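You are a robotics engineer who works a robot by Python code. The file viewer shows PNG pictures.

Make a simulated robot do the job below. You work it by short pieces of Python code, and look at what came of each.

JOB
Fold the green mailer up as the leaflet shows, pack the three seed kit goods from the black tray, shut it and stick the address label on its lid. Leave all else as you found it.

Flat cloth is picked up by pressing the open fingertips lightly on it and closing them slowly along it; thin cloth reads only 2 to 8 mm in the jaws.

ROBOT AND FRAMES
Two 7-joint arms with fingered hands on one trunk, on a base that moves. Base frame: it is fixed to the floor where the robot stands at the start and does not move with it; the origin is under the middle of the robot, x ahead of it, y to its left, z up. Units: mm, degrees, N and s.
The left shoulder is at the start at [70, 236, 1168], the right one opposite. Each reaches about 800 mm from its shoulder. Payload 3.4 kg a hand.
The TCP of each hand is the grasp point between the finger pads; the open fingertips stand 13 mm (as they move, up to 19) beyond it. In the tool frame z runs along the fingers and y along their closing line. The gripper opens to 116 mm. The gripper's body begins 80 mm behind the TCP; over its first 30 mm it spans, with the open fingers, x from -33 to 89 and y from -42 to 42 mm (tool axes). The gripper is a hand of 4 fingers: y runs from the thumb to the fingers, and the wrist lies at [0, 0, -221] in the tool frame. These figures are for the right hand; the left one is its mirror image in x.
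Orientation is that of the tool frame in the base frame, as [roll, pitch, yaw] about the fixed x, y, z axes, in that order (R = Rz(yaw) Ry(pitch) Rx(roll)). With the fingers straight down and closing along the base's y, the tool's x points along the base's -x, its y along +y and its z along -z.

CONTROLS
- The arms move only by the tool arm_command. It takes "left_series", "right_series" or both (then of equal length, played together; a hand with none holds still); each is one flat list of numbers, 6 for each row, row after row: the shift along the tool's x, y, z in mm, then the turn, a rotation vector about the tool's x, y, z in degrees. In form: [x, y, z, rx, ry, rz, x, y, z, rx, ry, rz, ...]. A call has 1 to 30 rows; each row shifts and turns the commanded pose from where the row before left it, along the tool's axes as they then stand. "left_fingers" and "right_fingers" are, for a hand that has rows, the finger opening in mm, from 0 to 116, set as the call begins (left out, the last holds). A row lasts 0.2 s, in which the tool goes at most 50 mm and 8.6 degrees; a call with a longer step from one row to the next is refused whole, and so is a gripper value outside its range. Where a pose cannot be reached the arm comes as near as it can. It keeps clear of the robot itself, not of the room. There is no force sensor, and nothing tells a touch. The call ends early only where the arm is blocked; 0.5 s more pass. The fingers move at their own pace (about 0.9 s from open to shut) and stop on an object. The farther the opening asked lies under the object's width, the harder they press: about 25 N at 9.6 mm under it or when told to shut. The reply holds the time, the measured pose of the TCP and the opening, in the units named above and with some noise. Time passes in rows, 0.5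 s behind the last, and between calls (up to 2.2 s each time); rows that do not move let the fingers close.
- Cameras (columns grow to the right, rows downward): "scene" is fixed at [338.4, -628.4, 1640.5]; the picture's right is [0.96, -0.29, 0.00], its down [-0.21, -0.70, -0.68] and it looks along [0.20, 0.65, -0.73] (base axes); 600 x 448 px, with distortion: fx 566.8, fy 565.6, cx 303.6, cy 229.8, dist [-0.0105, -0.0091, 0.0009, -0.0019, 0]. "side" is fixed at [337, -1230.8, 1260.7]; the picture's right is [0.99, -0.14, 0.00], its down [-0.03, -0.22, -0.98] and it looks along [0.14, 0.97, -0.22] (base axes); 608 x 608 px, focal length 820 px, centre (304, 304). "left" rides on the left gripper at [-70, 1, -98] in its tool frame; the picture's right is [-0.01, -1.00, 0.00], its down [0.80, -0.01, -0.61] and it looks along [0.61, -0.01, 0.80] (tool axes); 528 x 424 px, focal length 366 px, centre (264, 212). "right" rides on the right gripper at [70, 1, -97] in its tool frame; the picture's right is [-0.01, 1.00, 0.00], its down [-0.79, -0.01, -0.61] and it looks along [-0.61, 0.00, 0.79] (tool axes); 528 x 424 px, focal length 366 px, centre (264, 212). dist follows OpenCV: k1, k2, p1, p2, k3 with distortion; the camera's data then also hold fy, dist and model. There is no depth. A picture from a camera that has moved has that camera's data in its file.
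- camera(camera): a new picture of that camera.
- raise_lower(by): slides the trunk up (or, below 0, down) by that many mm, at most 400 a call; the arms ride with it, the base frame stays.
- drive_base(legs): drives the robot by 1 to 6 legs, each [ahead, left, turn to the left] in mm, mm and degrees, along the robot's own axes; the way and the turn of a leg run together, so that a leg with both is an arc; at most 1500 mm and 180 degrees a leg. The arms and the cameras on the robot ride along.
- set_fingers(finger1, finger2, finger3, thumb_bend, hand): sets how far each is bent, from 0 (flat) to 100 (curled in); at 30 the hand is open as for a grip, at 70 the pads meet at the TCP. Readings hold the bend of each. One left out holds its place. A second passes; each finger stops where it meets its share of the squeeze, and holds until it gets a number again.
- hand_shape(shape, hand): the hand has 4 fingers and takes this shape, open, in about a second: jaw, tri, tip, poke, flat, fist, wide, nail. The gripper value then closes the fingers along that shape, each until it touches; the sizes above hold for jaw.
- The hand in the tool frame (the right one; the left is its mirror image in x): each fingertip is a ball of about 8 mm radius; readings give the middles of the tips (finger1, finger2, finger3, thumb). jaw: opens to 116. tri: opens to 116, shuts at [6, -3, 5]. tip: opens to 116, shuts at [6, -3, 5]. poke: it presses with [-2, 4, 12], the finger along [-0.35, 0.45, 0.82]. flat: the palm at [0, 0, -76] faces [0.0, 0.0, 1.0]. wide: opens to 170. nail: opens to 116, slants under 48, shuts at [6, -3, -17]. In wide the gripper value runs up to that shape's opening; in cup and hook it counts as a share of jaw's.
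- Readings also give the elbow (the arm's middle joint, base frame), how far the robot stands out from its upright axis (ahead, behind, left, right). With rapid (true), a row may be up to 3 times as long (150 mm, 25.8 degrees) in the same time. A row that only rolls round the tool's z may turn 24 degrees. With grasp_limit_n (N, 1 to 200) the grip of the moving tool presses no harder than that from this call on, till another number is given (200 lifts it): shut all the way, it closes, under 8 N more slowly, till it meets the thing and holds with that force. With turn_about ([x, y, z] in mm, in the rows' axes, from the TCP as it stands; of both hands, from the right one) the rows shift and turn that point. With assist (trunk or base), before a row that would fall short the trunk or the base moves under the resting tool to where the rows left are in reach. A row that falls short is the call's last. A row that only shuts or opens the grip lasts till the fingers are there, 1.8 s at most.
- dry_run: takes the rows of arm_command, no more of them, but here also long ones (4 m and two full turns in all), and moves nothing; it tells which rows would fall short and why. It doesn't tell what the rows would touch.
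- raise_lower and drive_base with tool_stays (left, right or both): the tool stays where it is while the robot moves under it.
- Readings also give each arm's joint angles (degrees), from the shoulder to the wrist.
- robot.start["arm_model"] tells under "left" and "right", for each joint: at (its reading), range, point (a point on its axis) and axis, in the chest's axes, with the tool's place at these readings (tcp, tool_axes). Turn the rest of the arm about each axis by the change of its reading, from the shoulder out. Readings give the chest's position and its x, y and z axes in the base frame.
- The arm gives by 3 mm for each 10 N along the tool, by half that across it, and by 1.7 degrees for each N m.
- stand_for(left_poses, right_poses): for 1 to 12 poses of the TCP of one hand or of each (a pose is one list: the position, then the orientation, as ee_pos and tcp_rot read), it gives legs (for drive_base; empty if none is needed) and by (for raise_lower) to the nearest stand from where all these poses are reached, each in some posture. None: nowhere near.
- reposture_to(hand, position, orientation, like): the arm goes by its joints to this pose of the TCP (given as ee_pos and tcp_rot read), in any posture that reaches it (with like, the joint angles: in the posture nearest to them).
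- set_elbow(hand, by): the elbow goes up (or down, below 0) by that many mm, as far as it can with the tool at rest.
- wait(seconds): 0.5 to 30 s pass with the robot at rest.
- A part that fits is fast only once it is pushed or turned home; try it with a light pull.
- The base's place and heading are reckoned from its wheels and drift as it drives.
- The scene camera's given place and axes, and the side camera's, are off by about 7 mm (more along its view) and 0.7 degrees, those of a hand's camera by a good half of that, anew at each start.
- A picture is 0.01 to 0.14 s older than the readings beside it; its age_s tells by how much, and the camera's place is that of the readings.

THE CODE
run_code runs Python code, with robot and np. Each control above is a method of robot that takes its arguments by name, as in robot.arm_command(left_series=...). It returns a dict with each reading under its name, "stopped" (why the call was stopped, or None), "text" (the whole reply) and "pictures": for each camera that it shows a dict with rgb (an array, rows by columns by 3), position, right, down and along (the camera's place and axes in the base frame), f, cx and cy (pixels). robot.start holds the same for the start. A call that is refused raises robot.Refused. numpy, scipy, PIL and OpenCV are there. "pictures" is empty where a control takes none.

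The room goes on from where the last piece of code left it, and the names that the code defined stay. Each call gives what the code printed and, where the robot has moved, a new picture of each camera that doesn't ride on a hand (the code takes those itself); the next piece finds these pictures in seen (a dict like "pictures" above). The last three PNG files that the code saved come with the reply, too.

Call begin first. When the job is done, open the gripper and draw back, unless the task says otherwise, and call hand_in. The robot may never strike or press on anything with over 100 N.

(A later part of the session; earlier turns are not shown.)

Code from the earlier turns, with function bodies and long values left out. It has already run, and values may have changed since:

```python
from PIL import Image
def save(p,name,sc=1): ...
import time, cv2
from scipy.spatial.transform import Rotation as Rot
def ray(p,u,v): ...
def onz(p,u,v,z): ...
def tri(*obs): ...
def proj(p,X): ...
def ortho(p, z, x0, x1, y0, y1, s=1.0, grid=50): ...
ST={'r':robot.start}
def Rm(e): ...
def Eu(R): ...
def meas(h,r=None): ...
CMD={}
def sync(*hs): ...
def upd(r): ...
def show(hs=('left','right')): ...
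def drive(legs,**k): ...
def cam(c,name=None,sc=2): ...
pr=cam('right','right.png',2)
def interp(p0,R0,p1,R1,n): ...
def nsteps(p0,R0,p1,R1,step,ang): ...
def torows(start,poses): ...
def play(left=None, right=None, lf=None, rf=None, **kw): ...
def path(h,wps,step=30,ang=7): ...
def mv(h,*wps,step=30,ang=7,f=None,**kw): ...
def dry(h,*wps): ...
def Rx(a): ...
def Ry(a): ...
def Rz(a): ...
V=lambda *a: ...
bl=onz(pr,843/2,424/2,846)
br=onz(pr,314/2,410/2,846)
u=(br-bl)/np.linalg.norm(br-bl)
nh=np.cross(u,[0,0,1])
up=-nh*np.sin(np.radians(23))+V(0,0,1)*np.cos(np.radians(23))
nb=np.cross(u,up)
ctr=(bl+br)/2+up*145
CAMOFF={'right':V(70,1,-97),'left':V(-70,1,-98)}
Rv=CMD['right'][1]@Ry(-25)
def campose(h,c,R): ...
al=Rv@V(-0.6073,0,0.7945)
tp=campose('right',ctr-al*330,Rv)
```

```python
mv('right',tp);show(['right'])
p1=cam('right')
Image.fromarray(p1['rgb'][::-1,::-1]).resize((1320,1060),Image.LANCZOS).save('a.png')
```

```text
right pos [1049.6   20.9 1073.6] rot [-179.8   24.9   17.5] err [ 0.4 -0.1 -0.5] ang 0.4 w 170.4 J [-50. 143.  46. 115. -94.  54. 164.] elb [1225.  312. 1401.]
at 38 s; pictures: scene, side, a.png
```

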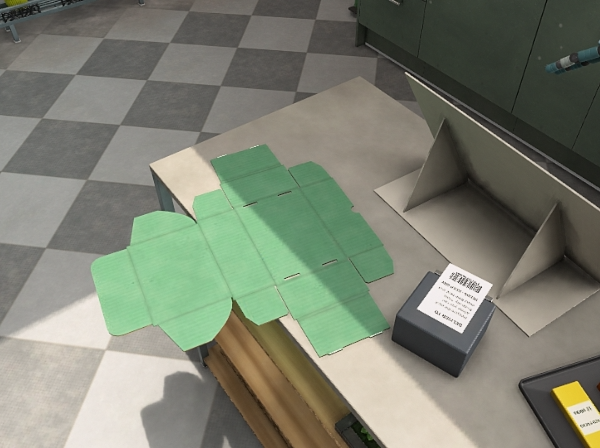

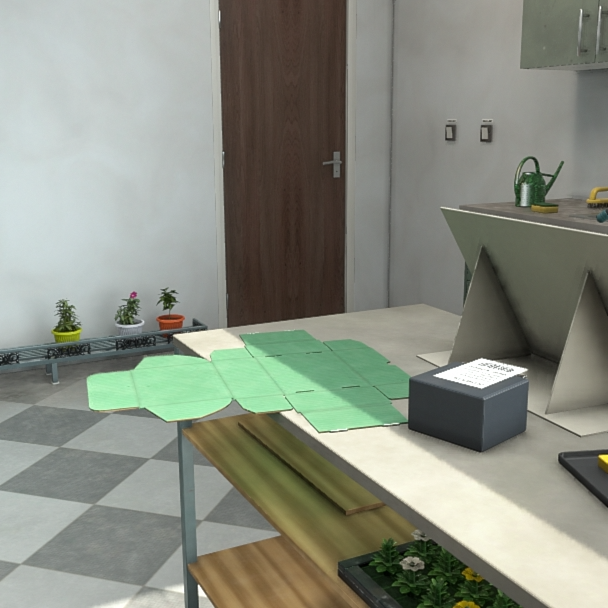

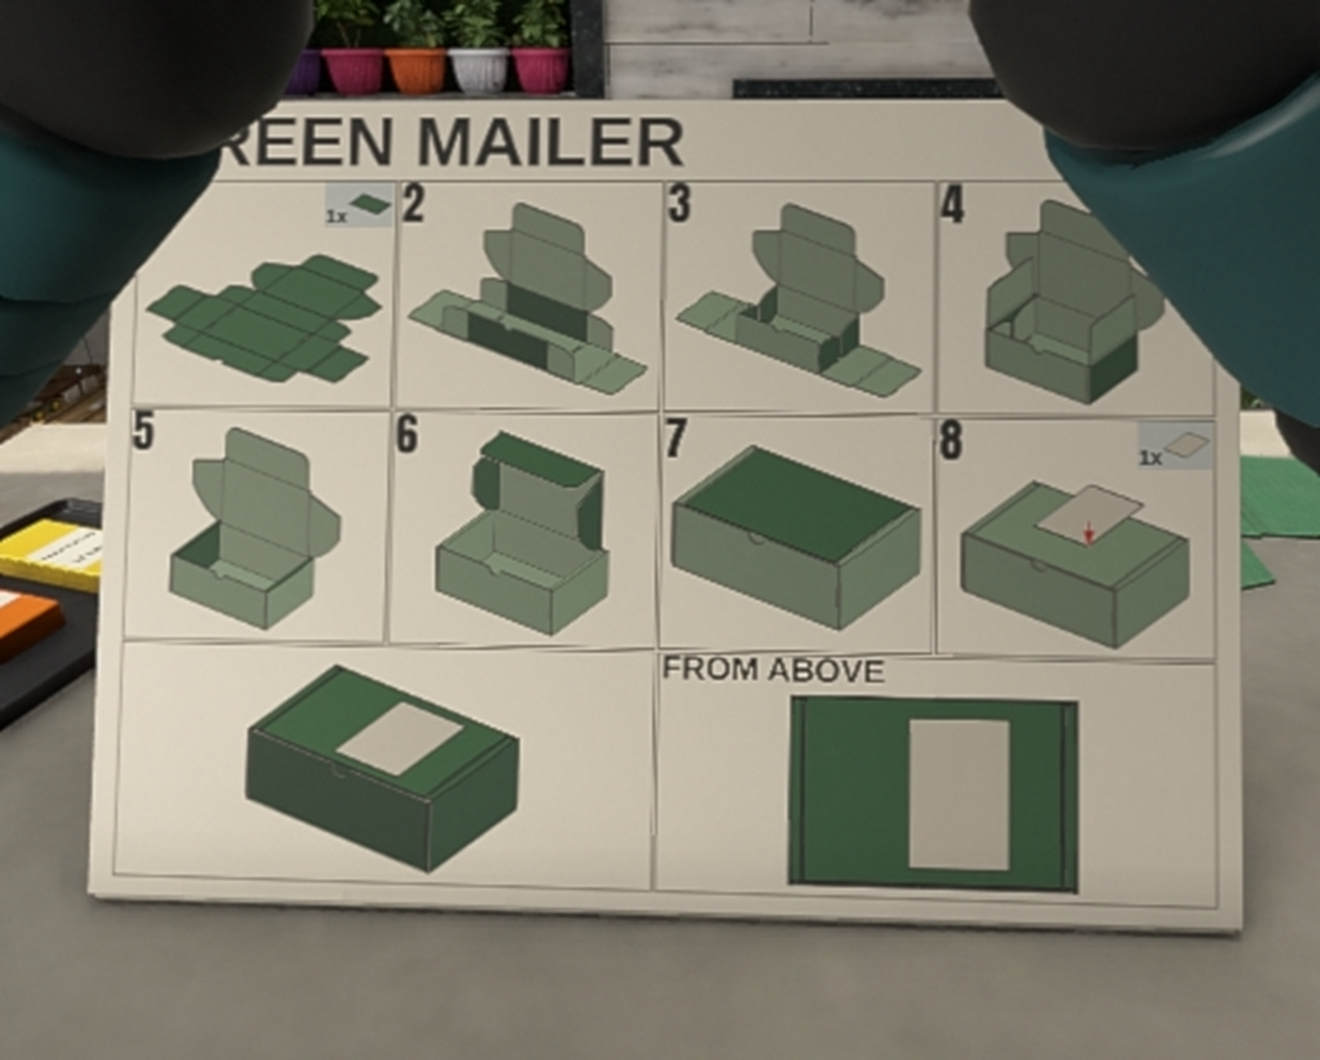

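```python
LP=[]
for i,(du,dv) in enumerate([(-95,45),(95,45),(95,-50)]):
    tp=campose('right',ctr+u*du+up*dv-al*215,Rv)
    mv('right',tp)
    p=cam('right');LP.append(p)
    Image.fromarray(p['rgb'][::-1,::-1]).resize((1320,1060),Image.LANCZOS).save('l%d.png'%i)
show(['right'])
```

```text
right pos [1005.6  165.   982.7] rot [179.8  25.   17.3] err [59.3 77.4  8. ] ang 0.2 w 170.4 J [ -54.  119.   31.  114. -108.   43.  148.] elb [1257.  408. 1335.]
at 43 s; pictures: scene, side, l0.png, l1.png, l2.png
```

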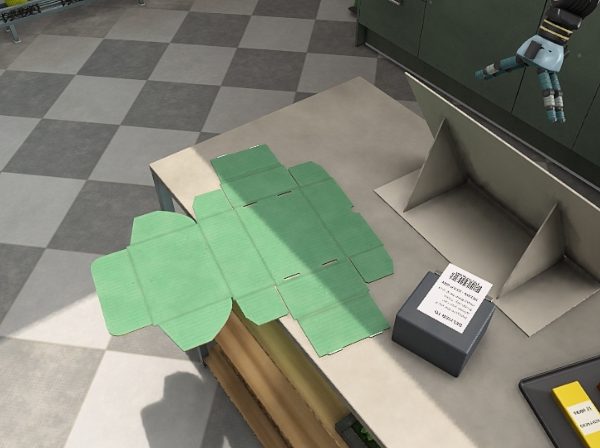

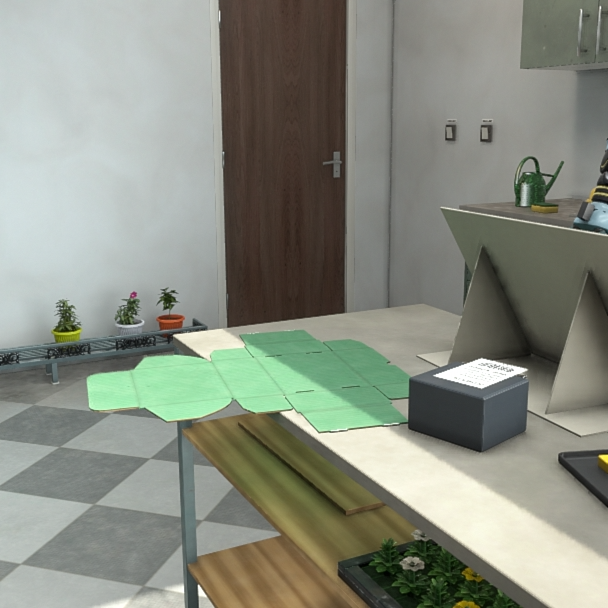

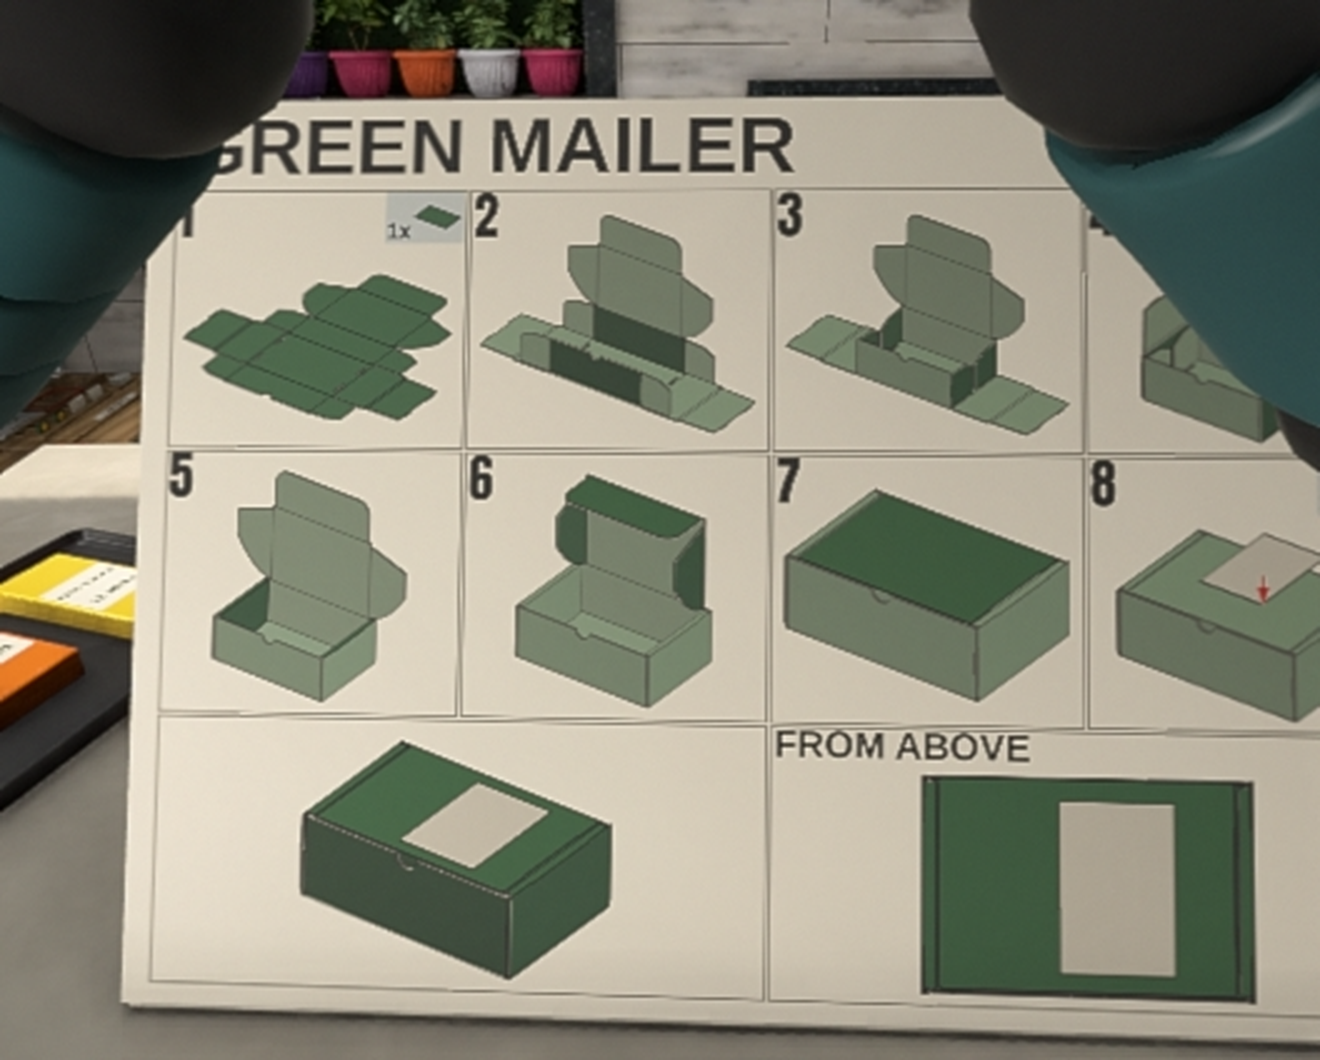

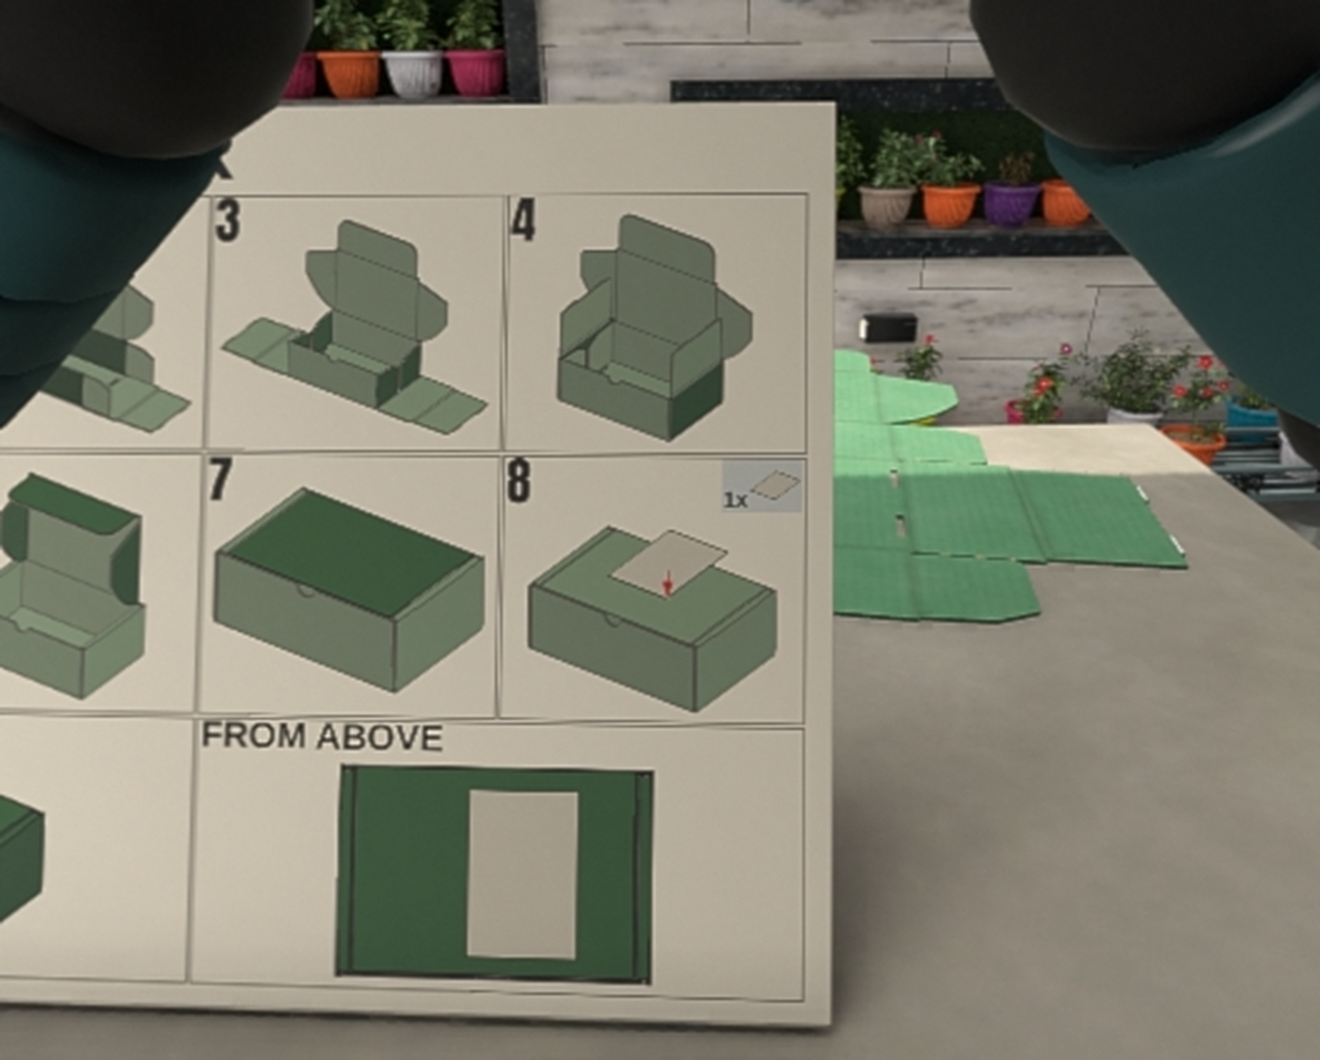

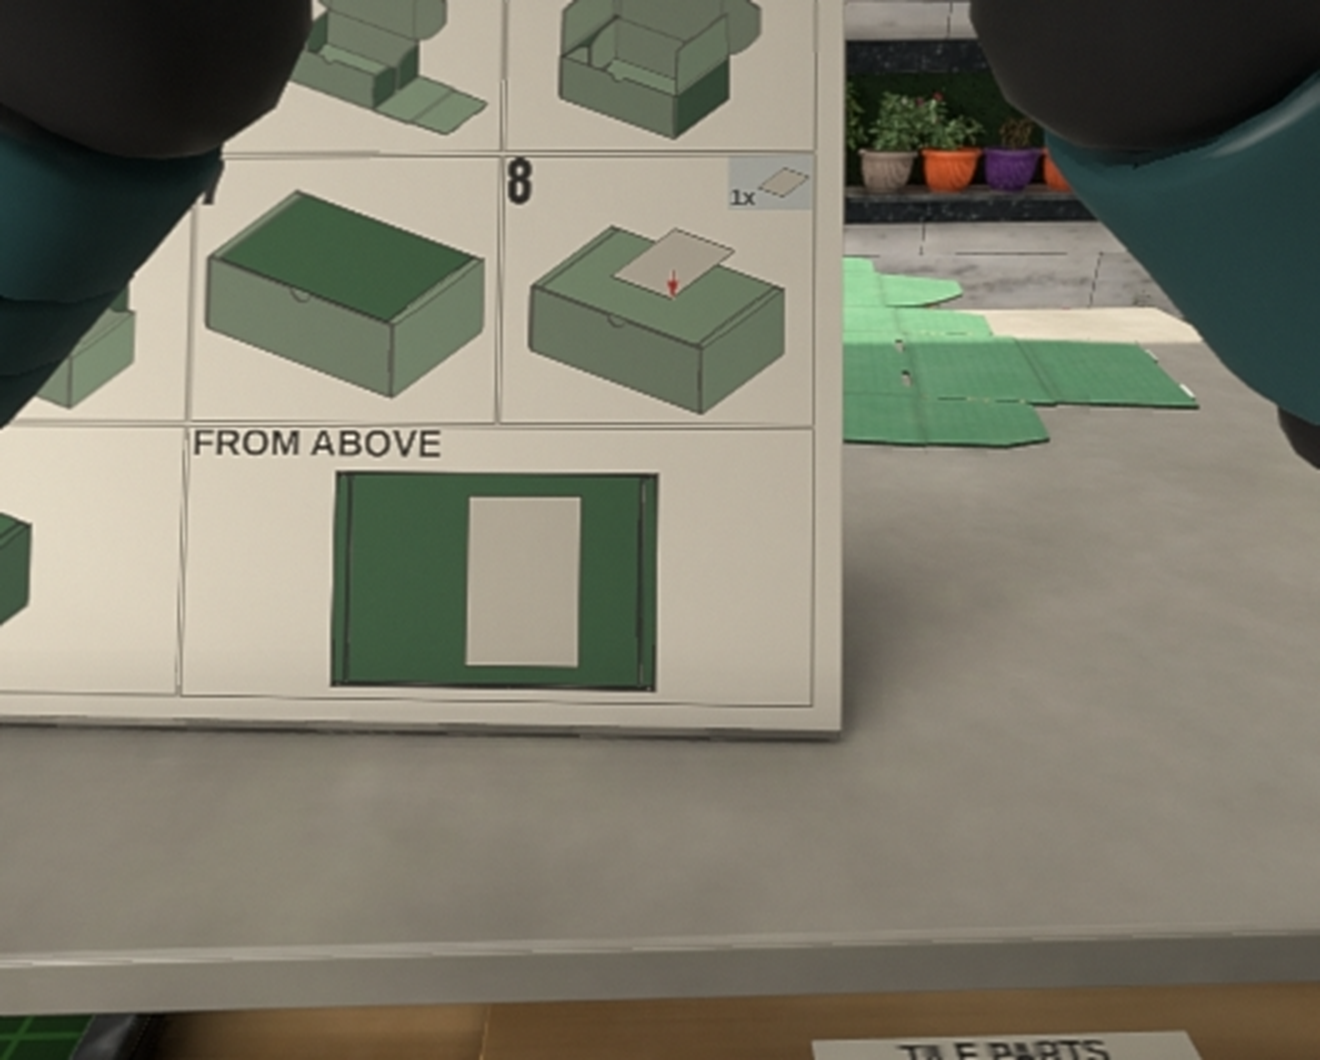

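```python
print(ST['r']['text'][:300]); print([k for k in ST['r']])
for p in LP: print(p['position'])
def play(left=None,right=None,lf=None,rf=None,tol=12,**kw):
    n=len(left or right);r=None
    for i in range(0,n,30):
        a=dict(kw);act=[(h,ps,f) for h,ps,f in (('left',left,lf),('right',right,rf)) if ps]
        for h,ps,f in act:
            a[h+'_series']=torows(CMD[h],ps[i:i+30])
            if f is not None and i==0: a[h+'_fingers']=float(f)
        r=upd(robot.arm_command(**a))
        for h,ps,f in act: CMD[h]=ps[i:i+30][-1]
        head=r['text'].split('clock:')[0].strip()
        extra=[l for l in r['text'].split('\n') if l.split(':')[0] not in r]
        if extra: print('NOTE',extra)
        bad=[h for h,ps,f in act if np.linalg.norm(meas(h)[0]-CMD[h][0])>tol]
        if r.get('stopped') or bad:
            show([h for h,_,_ in act]); sync(*[h for h,_,_ in act]); raise RuntimeError('stopped/short')
    return r
sync()
mv('right',CMD['right'][0]-al*120+V(0,0,60))
show()
```

```text
clock: 43.3
left_ee_pos: [1207.3, -268.3, 1170.2]
left_tcp_rot: [179.9, -0.2, 17.3]
left_gripper_width: 115.9
left_shape: jaw
left_bend: [30.0, 30.0, 30.0, 30.0]
left_fingertips: [[-19.9, 65.9, 5.1], [18.7, 65.6, 5.4], [19.0, -65.5, 5.2], [-18.9, -66.6, 4.7]]
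left_joint angles: [85.1, 40.3, -61.7, 1
['stopped', 'text', 'clock', 'left_ee_pos', 'left_tcp_rot', 'left_gripper_width', 'left_shape', 'left_bend', 'left_fingertips', 'left_joint angles', 'left_elbow', 'right_ee_pos', 'right_tcp_rot', 'right_gripper_width', 'right_shape', 'right_bend', 'right_fingertips', 'right_joint angles', 'right_elbow', "right joints allow a turn about the tool's z of", 'trunk travel left (down, up)', 'robot x, y, heading', 'stands out', 'chest position', 'chest axes', 'pictures']
[1115.8    4.8 1128.7]
[1068.1  187.1 1130.9]
[1104.   195.9 1041.2]
left pos [1207.1 -268.3 1170.1] rot [179.9  -0.2  17.4] err [-0.2  0.  -0.1] ang 0.1 w 115.9 J [ 85.  40. -62. 103. -88. 115. -28.] elb [1425. -444. 1265.]
right pos [1108.1  197.6 1097.3] rot [179.8  25.   17.4] err [ 0.9  1.1 -1. ] ang 0.1 w 170.4 J [ -22.   84.   31.  140. -105.   83.  136.] elb [1356.  484. 1243.]
at 45 s; pictures: scene, side
```

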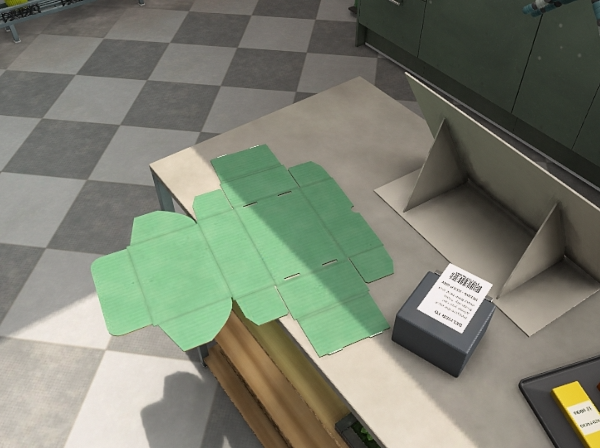

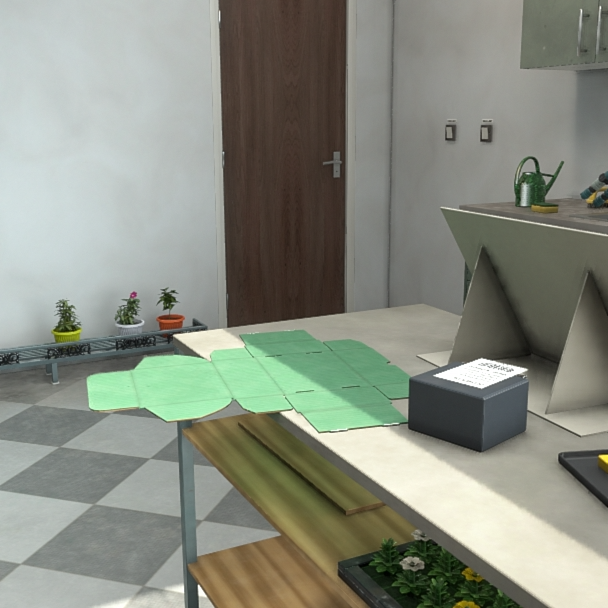

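```python
mv('right',(V(1185,104,1230),Rz(17.3)@Rx(180)))
r=upd(robot.hand_shape(shape='wide',hand='left'))
Rl=CMD['left'][1]@Ry(-30)
tp=campose('left',V(920,-450,1290),Rl);print(tp[0])
dry('left',tp)
```

```text
[ 931.3 -445.7 1170.2]
left hand would fall short: row 1 (row 1: the arm is stretched; short by 19.0 mm and 2.0 degrees; no clear posture reaches the last pose from here; it does with the base 100.0 mm ahead and 0.0 to the left; it does with the tool turned by [-24.0, 15.0, 11.0] degrees about the base axes; with assist the robot looks for a place from which the rows are in reach)
left fingertips at the last pose, as now bent (base frame): [[951.0, -536.0, 1190.0], [982.0, -527.0, 1171.0], [928.0, -353.0, 1171.0], [897.0, -360.0, 1192.0]]
at 48 s; pictures: scene, side
```

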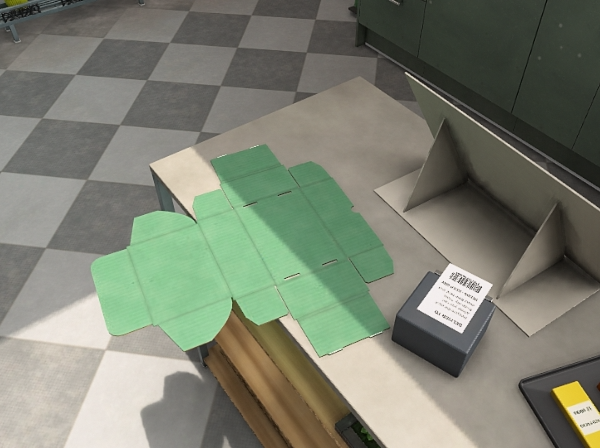

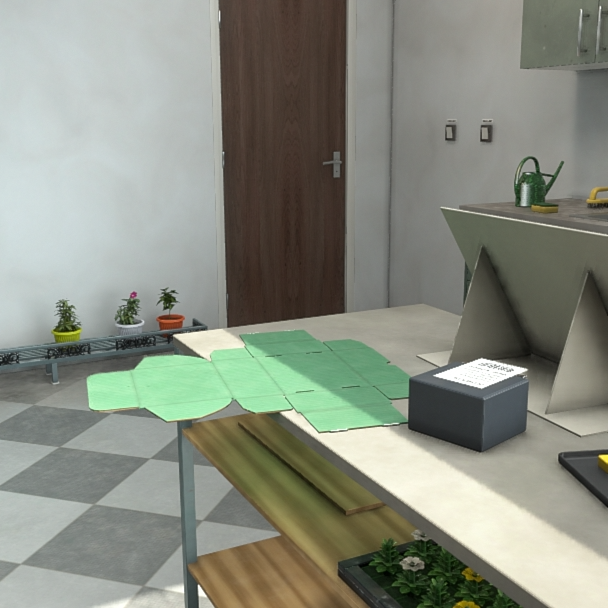

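```python
Rl=CMD['left'][1]@Ry(-45)
tp=campose('left',V(970,-430,1290),Rl);print(tp[0])
mv('left',tp)
pT1=cam('left','a.png',2)
tp=campose('left',V(965,-430,1140),Rl);print(tp[0])
mv('left',tp)
pT2=cam('left','b.png',2)
show()
```

```text
[ 951.3 -435.  1171.1]
[ 946.3 -435.  1021.1]
left pos [ 946.1 -433.7 1021.4] rot [-179.8   44.8   17.3] err [-0.2  1.3  0.3] ang 0.3 w 169.0 J [  75.   32.  -81.   60. -128.   47.  -51.] elb [1400. -413. 1216.]
right pos [1187.2  106.8 1229.5] rot [180.    0.   17.4] err [ 2.2  2.8 -0.5] ang 0.1 w 170.4 J [-24. 128.  52. 120. -49.  89. 145.] elb [1306.  390. 1441.]
at 53 s; pictures: scene, side, a.png, b.png
```

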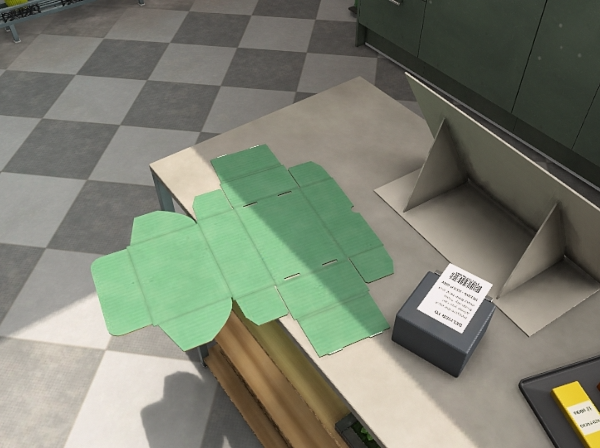

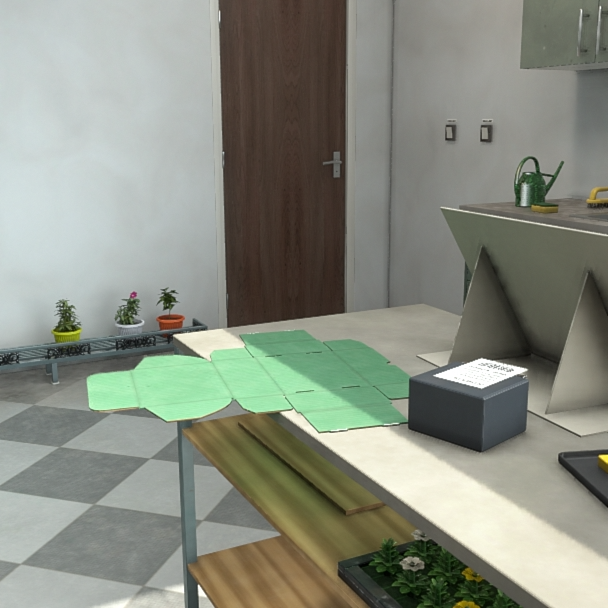

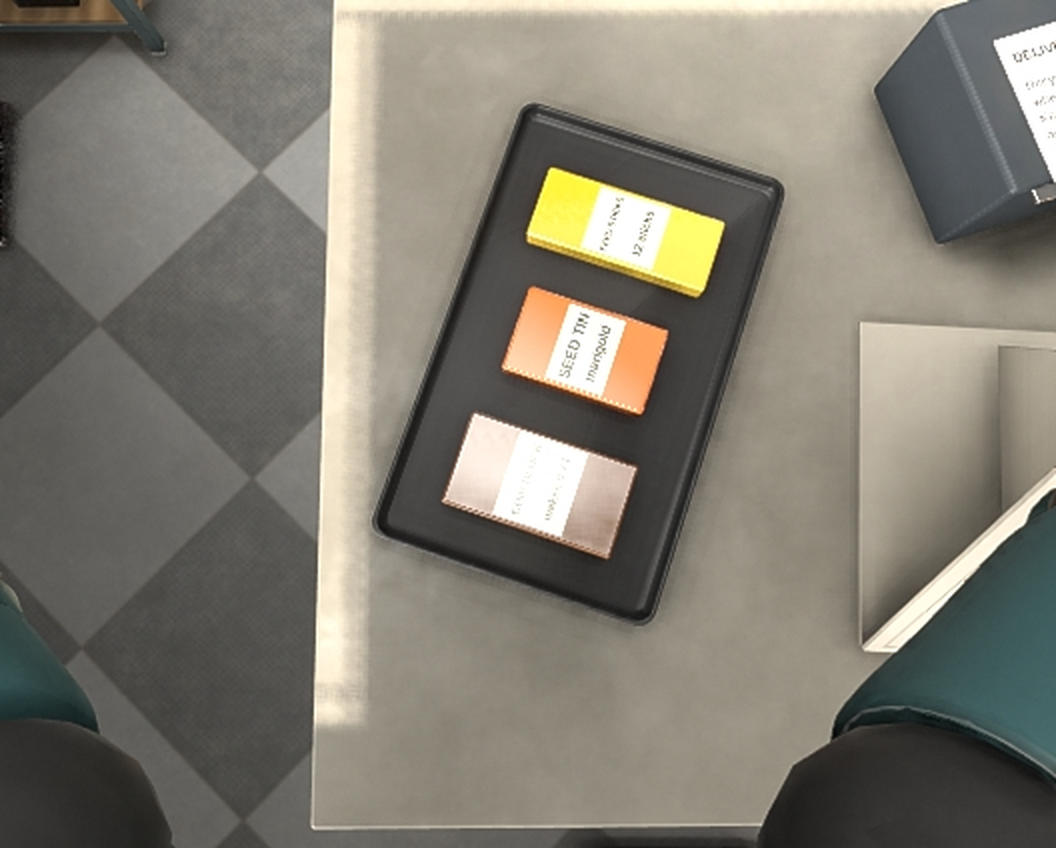

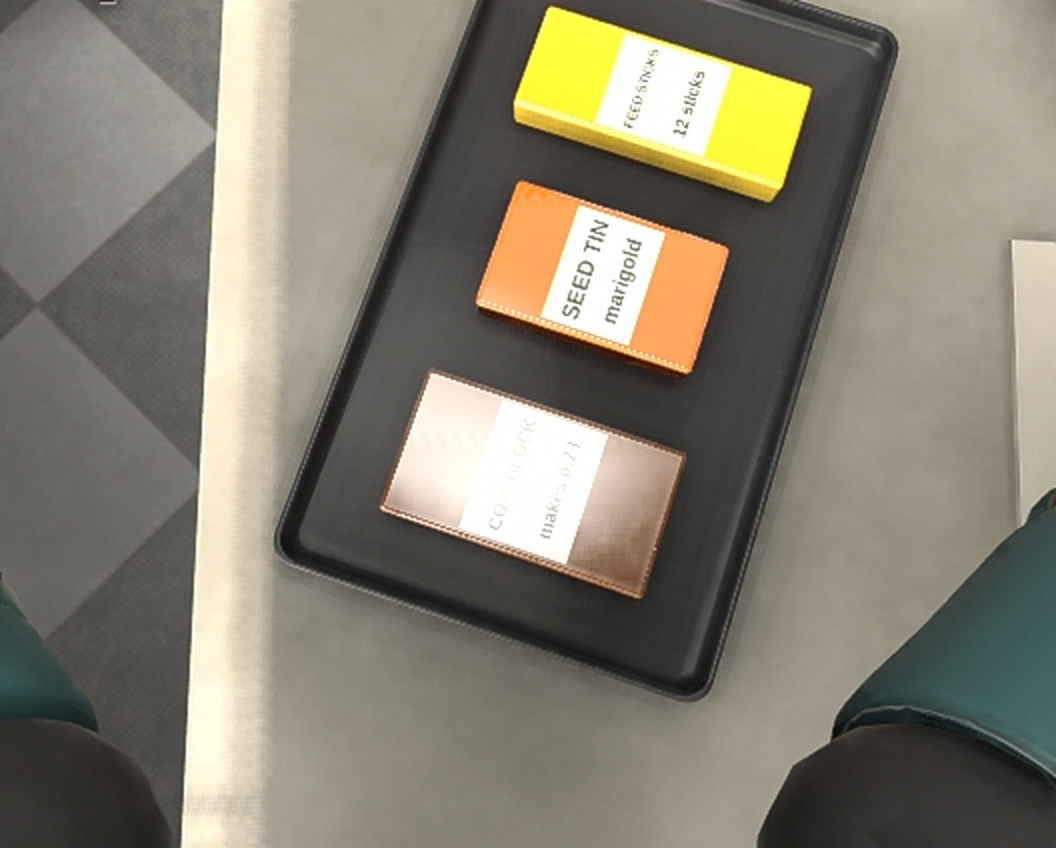

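```python
def t2(a,b): return tri((pT1,a[0]/2,a[1]/2),(pT2,b[0]/2,b[1]/2))
for nm,A,B in [('yellow',[(550,167),(725,222),(703,285),(527,232)],[(550,6),(812,86),(777,186),(514,103)]),('orange',[(532,287),(669,328),(643,412),(502,369)],[(519,180),(729,246),(691,373),(476,303)]),('brown',[(473,413),(638,465),(610,558),(442,502)],[(430,369),(686,452),(642,599),(380,510)])]:
    Q=[t2(a,b) for a,b in zip(A,B)];print(nm,[ (q[0],q[1][0]) for q in Q]);Q=[q[0] for q in Q]
    print([round(np.linalg.norm((Q[i]-Q[(i+1)%4])[:2])) for i in range(4)])
print('table corner',onz(pT1,312/2,828/2,843),onz(pT1,333/2,2/2,843))
mv('left',CMD['left'][0]+V(0,0,170))
mv('left',(V(1207,-268,1190),Rz(17.3)@Rx(180)))
r=drive([[0,-1440,0]])
r=drive([[900,0,0],[0,0,90],[0,0,90]])
```

```text
yellow [(array([ 764.5, -482.1,  865.9]), 0.5), (array([ 767.5, -372.1,  869.6]), 0.3), (array([ 802.6, -371.3,  853.1]), 0.6), (array([ 805.8, -483.8,  860.2]), 0.2)]
[110, 35, 113, 41]
orange [(array([ 840.8, -469.9,  869.6]), 0.2), (array([ 837.6, -384.5,  861.8]), 0.6), (array([ 890.9, -384.6,  861.2]), 0.8), (array([ 892. , -471.3,  866.3]), 0.4)]
[85, 53, 87, 51]
brown [(array([ 922.1, -479.3,  867.7]), 0.3), (array([ 923.8, -381.1,  879.9]), 0.6), (array([ 977.1, -382.9,  891.2]), 0.4), (array([ 976.9, -480.1,  866.2]), 0.6)]
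[98, 53, 97, 55]
table corner [1175.  -494.5  843. ] [ 687.9 -656.3  843. ]
base [1171.3, 1374.6, -163.5] [544.0, 263.0, 475.0, 509.0]
base [339.3, 1133.0, 17.3] [544.0, 263.0, 475.0, 509.0]
at 79 s; pictures: scene, side
```

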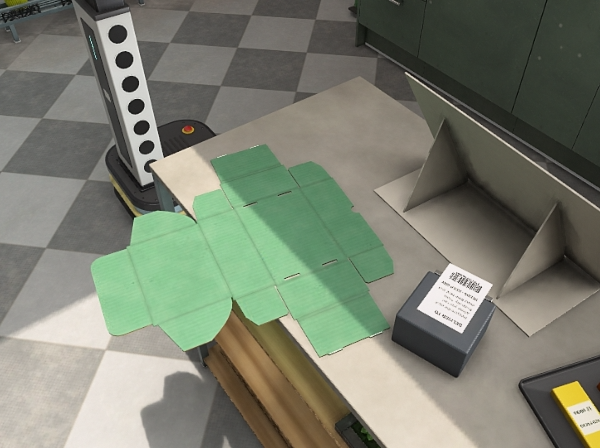

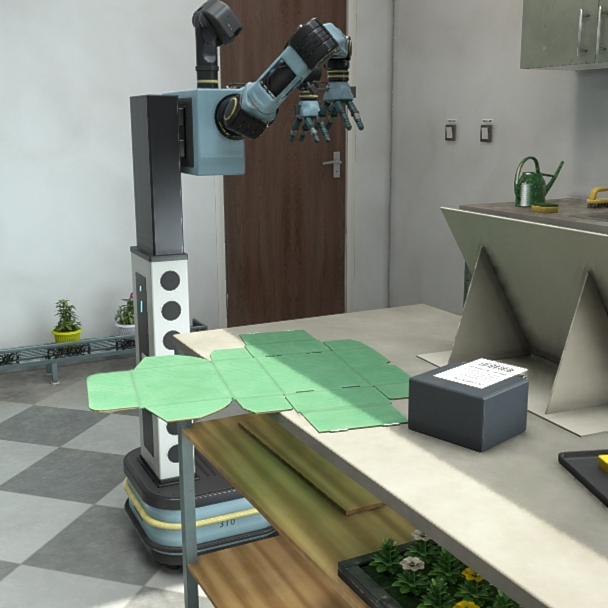

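```python
def leg_to(x,y,hd):
    bx,by,bh=ST['r']['robot x, y, heading']
    d=Rz(-bh)@V(x-bx,y-by,0); return [float(d[0]),float(d[1]),0],[0,0,float((hd-bh+180)%360-180)]
r=drive([[-800,0,0]])
a,b=leg_to(-130,-10,8.5);print(a,b)
r=drive([a,b])
show()
```

```text
base [-421.0, 908.6, 15.7] [542.0, 263.0, 474.0, 509.0]
[31.56972853667695, -963.0733680463396, 0] [0, 0, -7.199999999999989]
base [-121.0, -18.0, 8.4] [544.0, 263.0, 474.0, 511.0]
left pos [ 300.7  211.4 1188.3] rot [-179.8    0.2 -171.7] err [0. 0. 0.] ang 0.0 w 169.0 J [102.  44. -81. 103. -77. 105. -29.] elb [  98.  423. 1324.]
right pos [ 265.1 -162.8 1229.8] rot [ 179.8    0.  -171.4] err [0. 0. 0.] ang 0.0 w 170.4 J [-24. 129.  52. 120. -49.  89. 145.] elb [ 106. -423. 1436.]
at 89 s; pictures: scene, side
```

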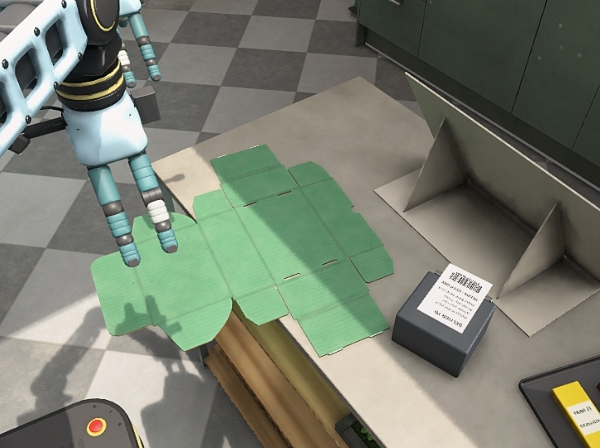

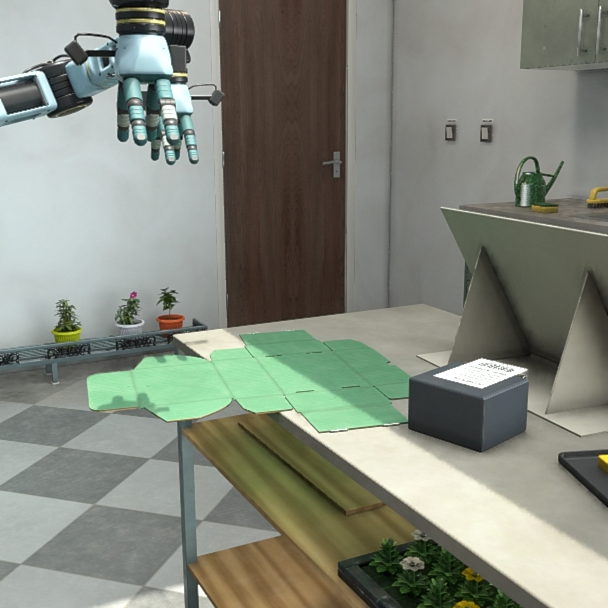

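```python
r=drive([[130,0,0]])
HD=ST['r']['robot x, y, heading'][2]
Rdown=Rz(HD+180)@Rx(180)
Rl=Rdown@Ry(-37.4)
OV=[]
for i,c in enumerate([V(480,90,1330),V(540,200,1180),V(570,0,1180)]):
    tp=campose('left',c,Rl)
    if i==2: mv('right',CMD['right'][0]+V(0,-120,0))
    mv('left',tp)
    OV.append(cam('left','l%d.png'%i,2))
show()
```

```text
base [5.7, 1.5, 8.6] [546.0, 263.0, 474.0, 510.0]
left pos [ 574.8   -1.3 1060.7] rot [ 179.7   37.7 -171.7] err [ 0.8 -0.9  1.1] ang 0.4 w 169.0 J [  92.   -0.  -98.   80. -125.   79.   -3.] elb [ 315.  254. 1274.]
right pos [ 390.3 -261.8 1228.7] rot [ 180.    -0.1 -171.4] err [-2.4  0.  -0.3] ang 0.2 w 170.4 J [-14. 105.  44. 121. -61. 106. 133.] elb [ 191. -470. 1351.]
at 98 s; pictures: scene, side, l0.png, l1.png, l2.png
```

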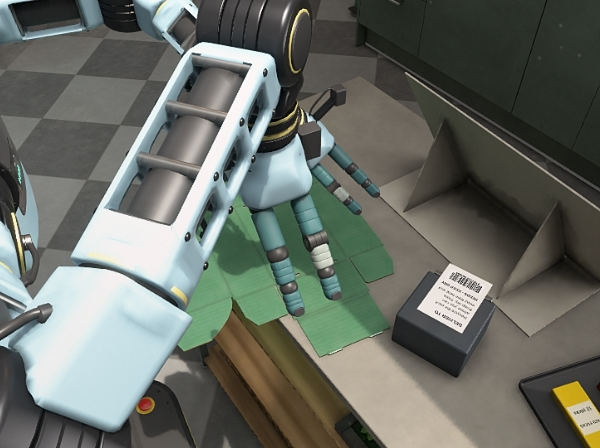

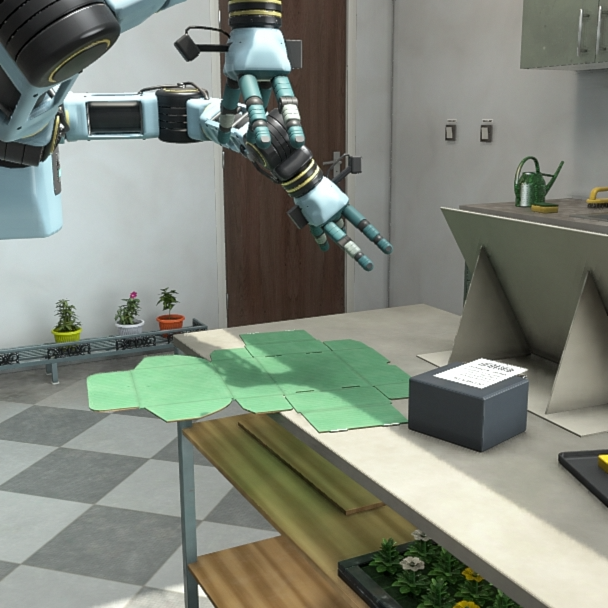

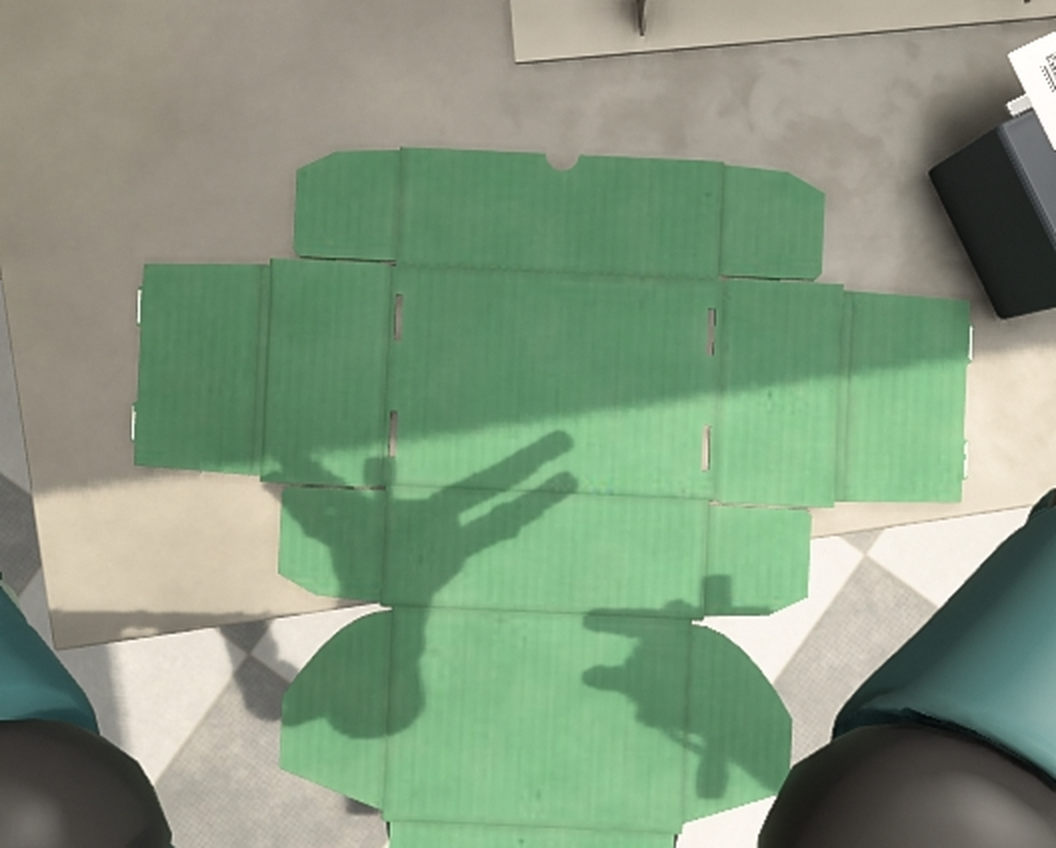

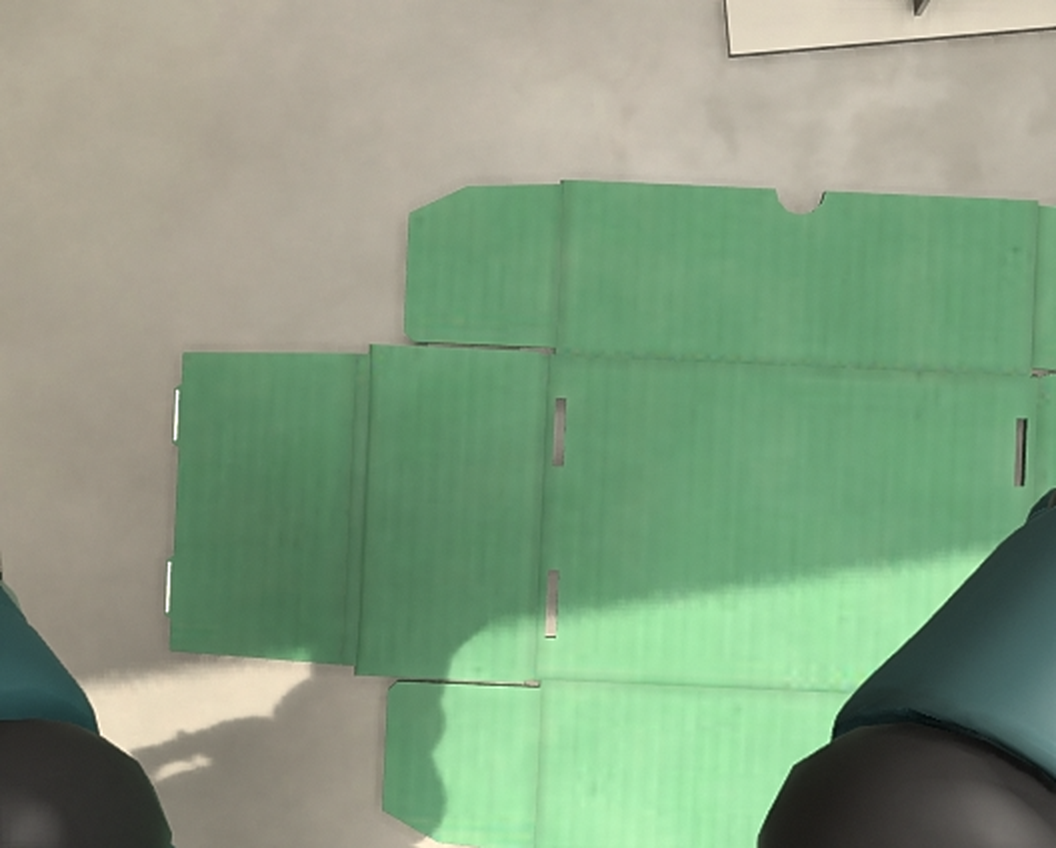

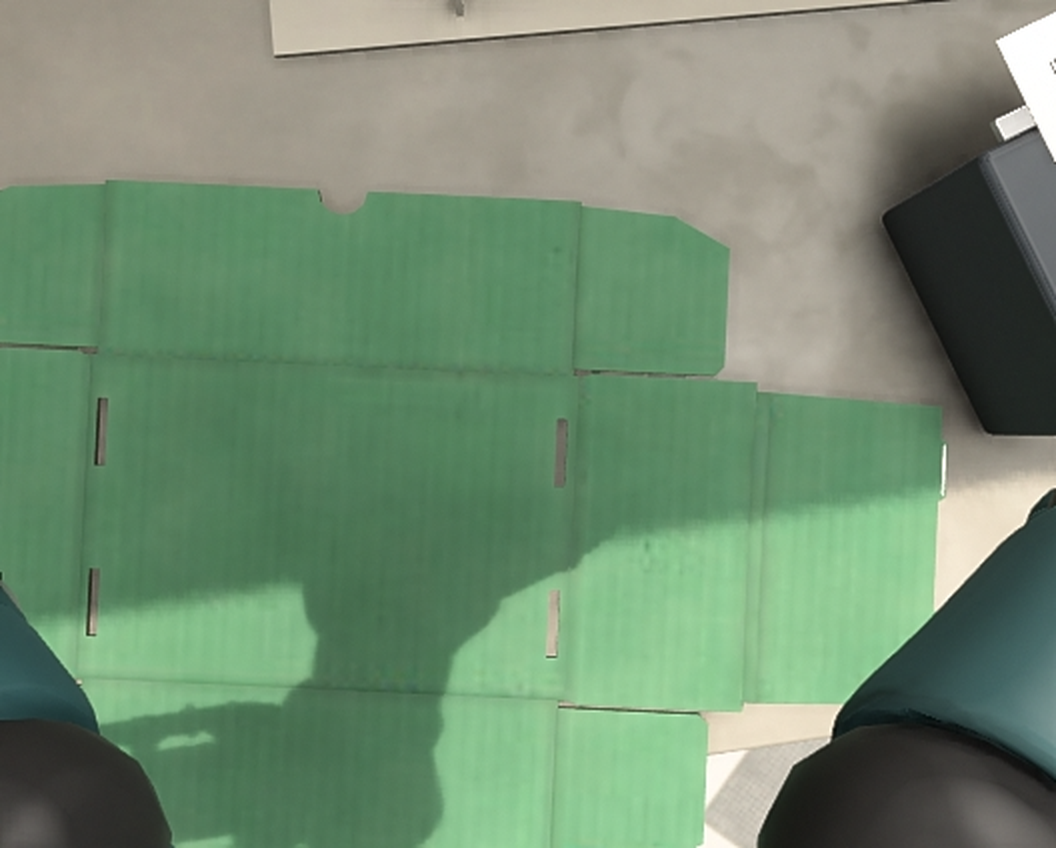

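```python
VL=[(p,) for p in OV]
def tool_of(h,p):
    return None
CAL=[]
def shot(h):
    r=robot.camera(camera=h);p=r['pictures'][h]
    rr=r if h+'_ee_pos' in r else ST['r']
    p['hand']=h;p['tp']=meas(h,rr);return p
# nominal mount from a picture
p=shot('left');tpos,tR=p['tp']
print([k for k in robot.camera(camera='left')])
print(tR.T@(p['position']-tpos),tR.T@p['right']*1000,tR.T@p['down']*1000,tR.T@p['along']*1000)
CAL.append(p)
def aim(h,R,target,dist):
    a=R@(V(-0.6073,0,0.7945) if h=='right' else V(0.6073,0,0.7945))
    return campose(h,np.array(target,float)-a*dist,R)
B0=V(527,88,845)
for R,d in [(Rz(-45)@Rdown@Ry(-20),400),(Rz(-80)@Rdown@Ry(-15),380),(Rdown@Ry(-60),380)]:
    tp=aim('left',R,B0,d);print(tp[0])
    try:
        mv('left',tp);CAL.append(shot('left'))
    except RuntimeError as e: print(e)
mv('left',(V(420,330,1200),Rdown@Ry(-20)))
for R,d in [(Rdown,400),(Rz(40)@Rdown@Ry(10),400),(Rz(80)@Rdown@Ry(15),380),(Rz(20)@Rdown@Ry(37),340)]:
    tp=aim('right',R,B0,d);print(tp[0])
    try:
        mv('right',tp);CAL.append(shot('right'))
    except RuntimeError as e: print(e)
show()
def sheet(ps,name,cols=3,sc=1):
    ims=[cv2.resize(p['rgb'] if isinstance(p,dict) else p,(int(528*sc),int(424*sc)),interpolation=cv2.INTER_CUBIC) for p in ps]
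    while len(ims)%cols: ims.append(ims[0]*0)
    Image.fromarray(np.vstack([np.hstack(ims[i:i+cols]) for i in range(0,len(ims),cols)])).save(name)
sheet(CAL,'a.png',3,0.8)
```

```text
['stopped', 'text', 'taken', 'pictures']
[-68.7   1.  -97.8] [  -10.5 -1000.      3.5] [ 794.9  -10.4 -606.7] [606.7  -3.6 795. ]
[ 596.7   35.4 1110.7]
[ 558.8   -9.5 1083.6]
[ 432.    72.6 1086.2]
[ 356.2   61.2 1065.8]
right pos [ 364.9  -14.8 1103.3] rot [-179.9   -0.1 -171.4] err [  8.7 -76.   37.5] ang 0.1 w 170.4 J [-60. 147.  73. 122. -69.  77. 173.] elb [ 344. -316. 1384.]
stopped/short
[ 440.5  -11.6 1092.5]
right pos [ 381.4  -13.6 1101.1] rot [-179.7   -2.4 -161.1] err [-59.1  -2.    8.6] ang 30.6 w 170.4 J [-67. 147.  77. 117. -70.  83. 160.] elb [ 352. -315. 1358.]
stopped/short
[ 525.5  -14.3 1084.5]
right pos [ 388.   -17.9 1099.3] rot [-179.6   -2.6 -158. ] err [-137.5   -3.6   14.8] ang 67.6 w 170.4 J [-67. 146.  76. 116. -71.  83. 155.] elb [ 355. -314. 1356.]
stopped/short
[ 523.3   84.8 1065.4]
right pos [ 389.2  -17.  1099.2] rot [-179.9   -2.9 -157.9] err [-134.1 -101.8   33.8] ang 34.7 w 170.4 J [-67. 146.  76. 116. -70.  83. 155.] elb [ 355. -314. 1356.]
stopped/short
left pos [ 420.3  329.6 1202.3] rot [ 179.8   20.  -171.7] err [ 0.3 -0.4  2.3] ang 0.3 w 169.0 J [112.  68. -86. 120. -87.  94. -39.] elb [ 124.  504. 1318.]
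right pos [ 389.2  -17.  1099.2] rot [-179.9   -2.9 -157.9] err [0. 0. 0.] ang 0.0 w 170.4 J [-67. 146.  76. 116. -70.  83. 155.] elb [ 355. -314. 1356.]
at 115 s; pictures: scene, side, a.png
```

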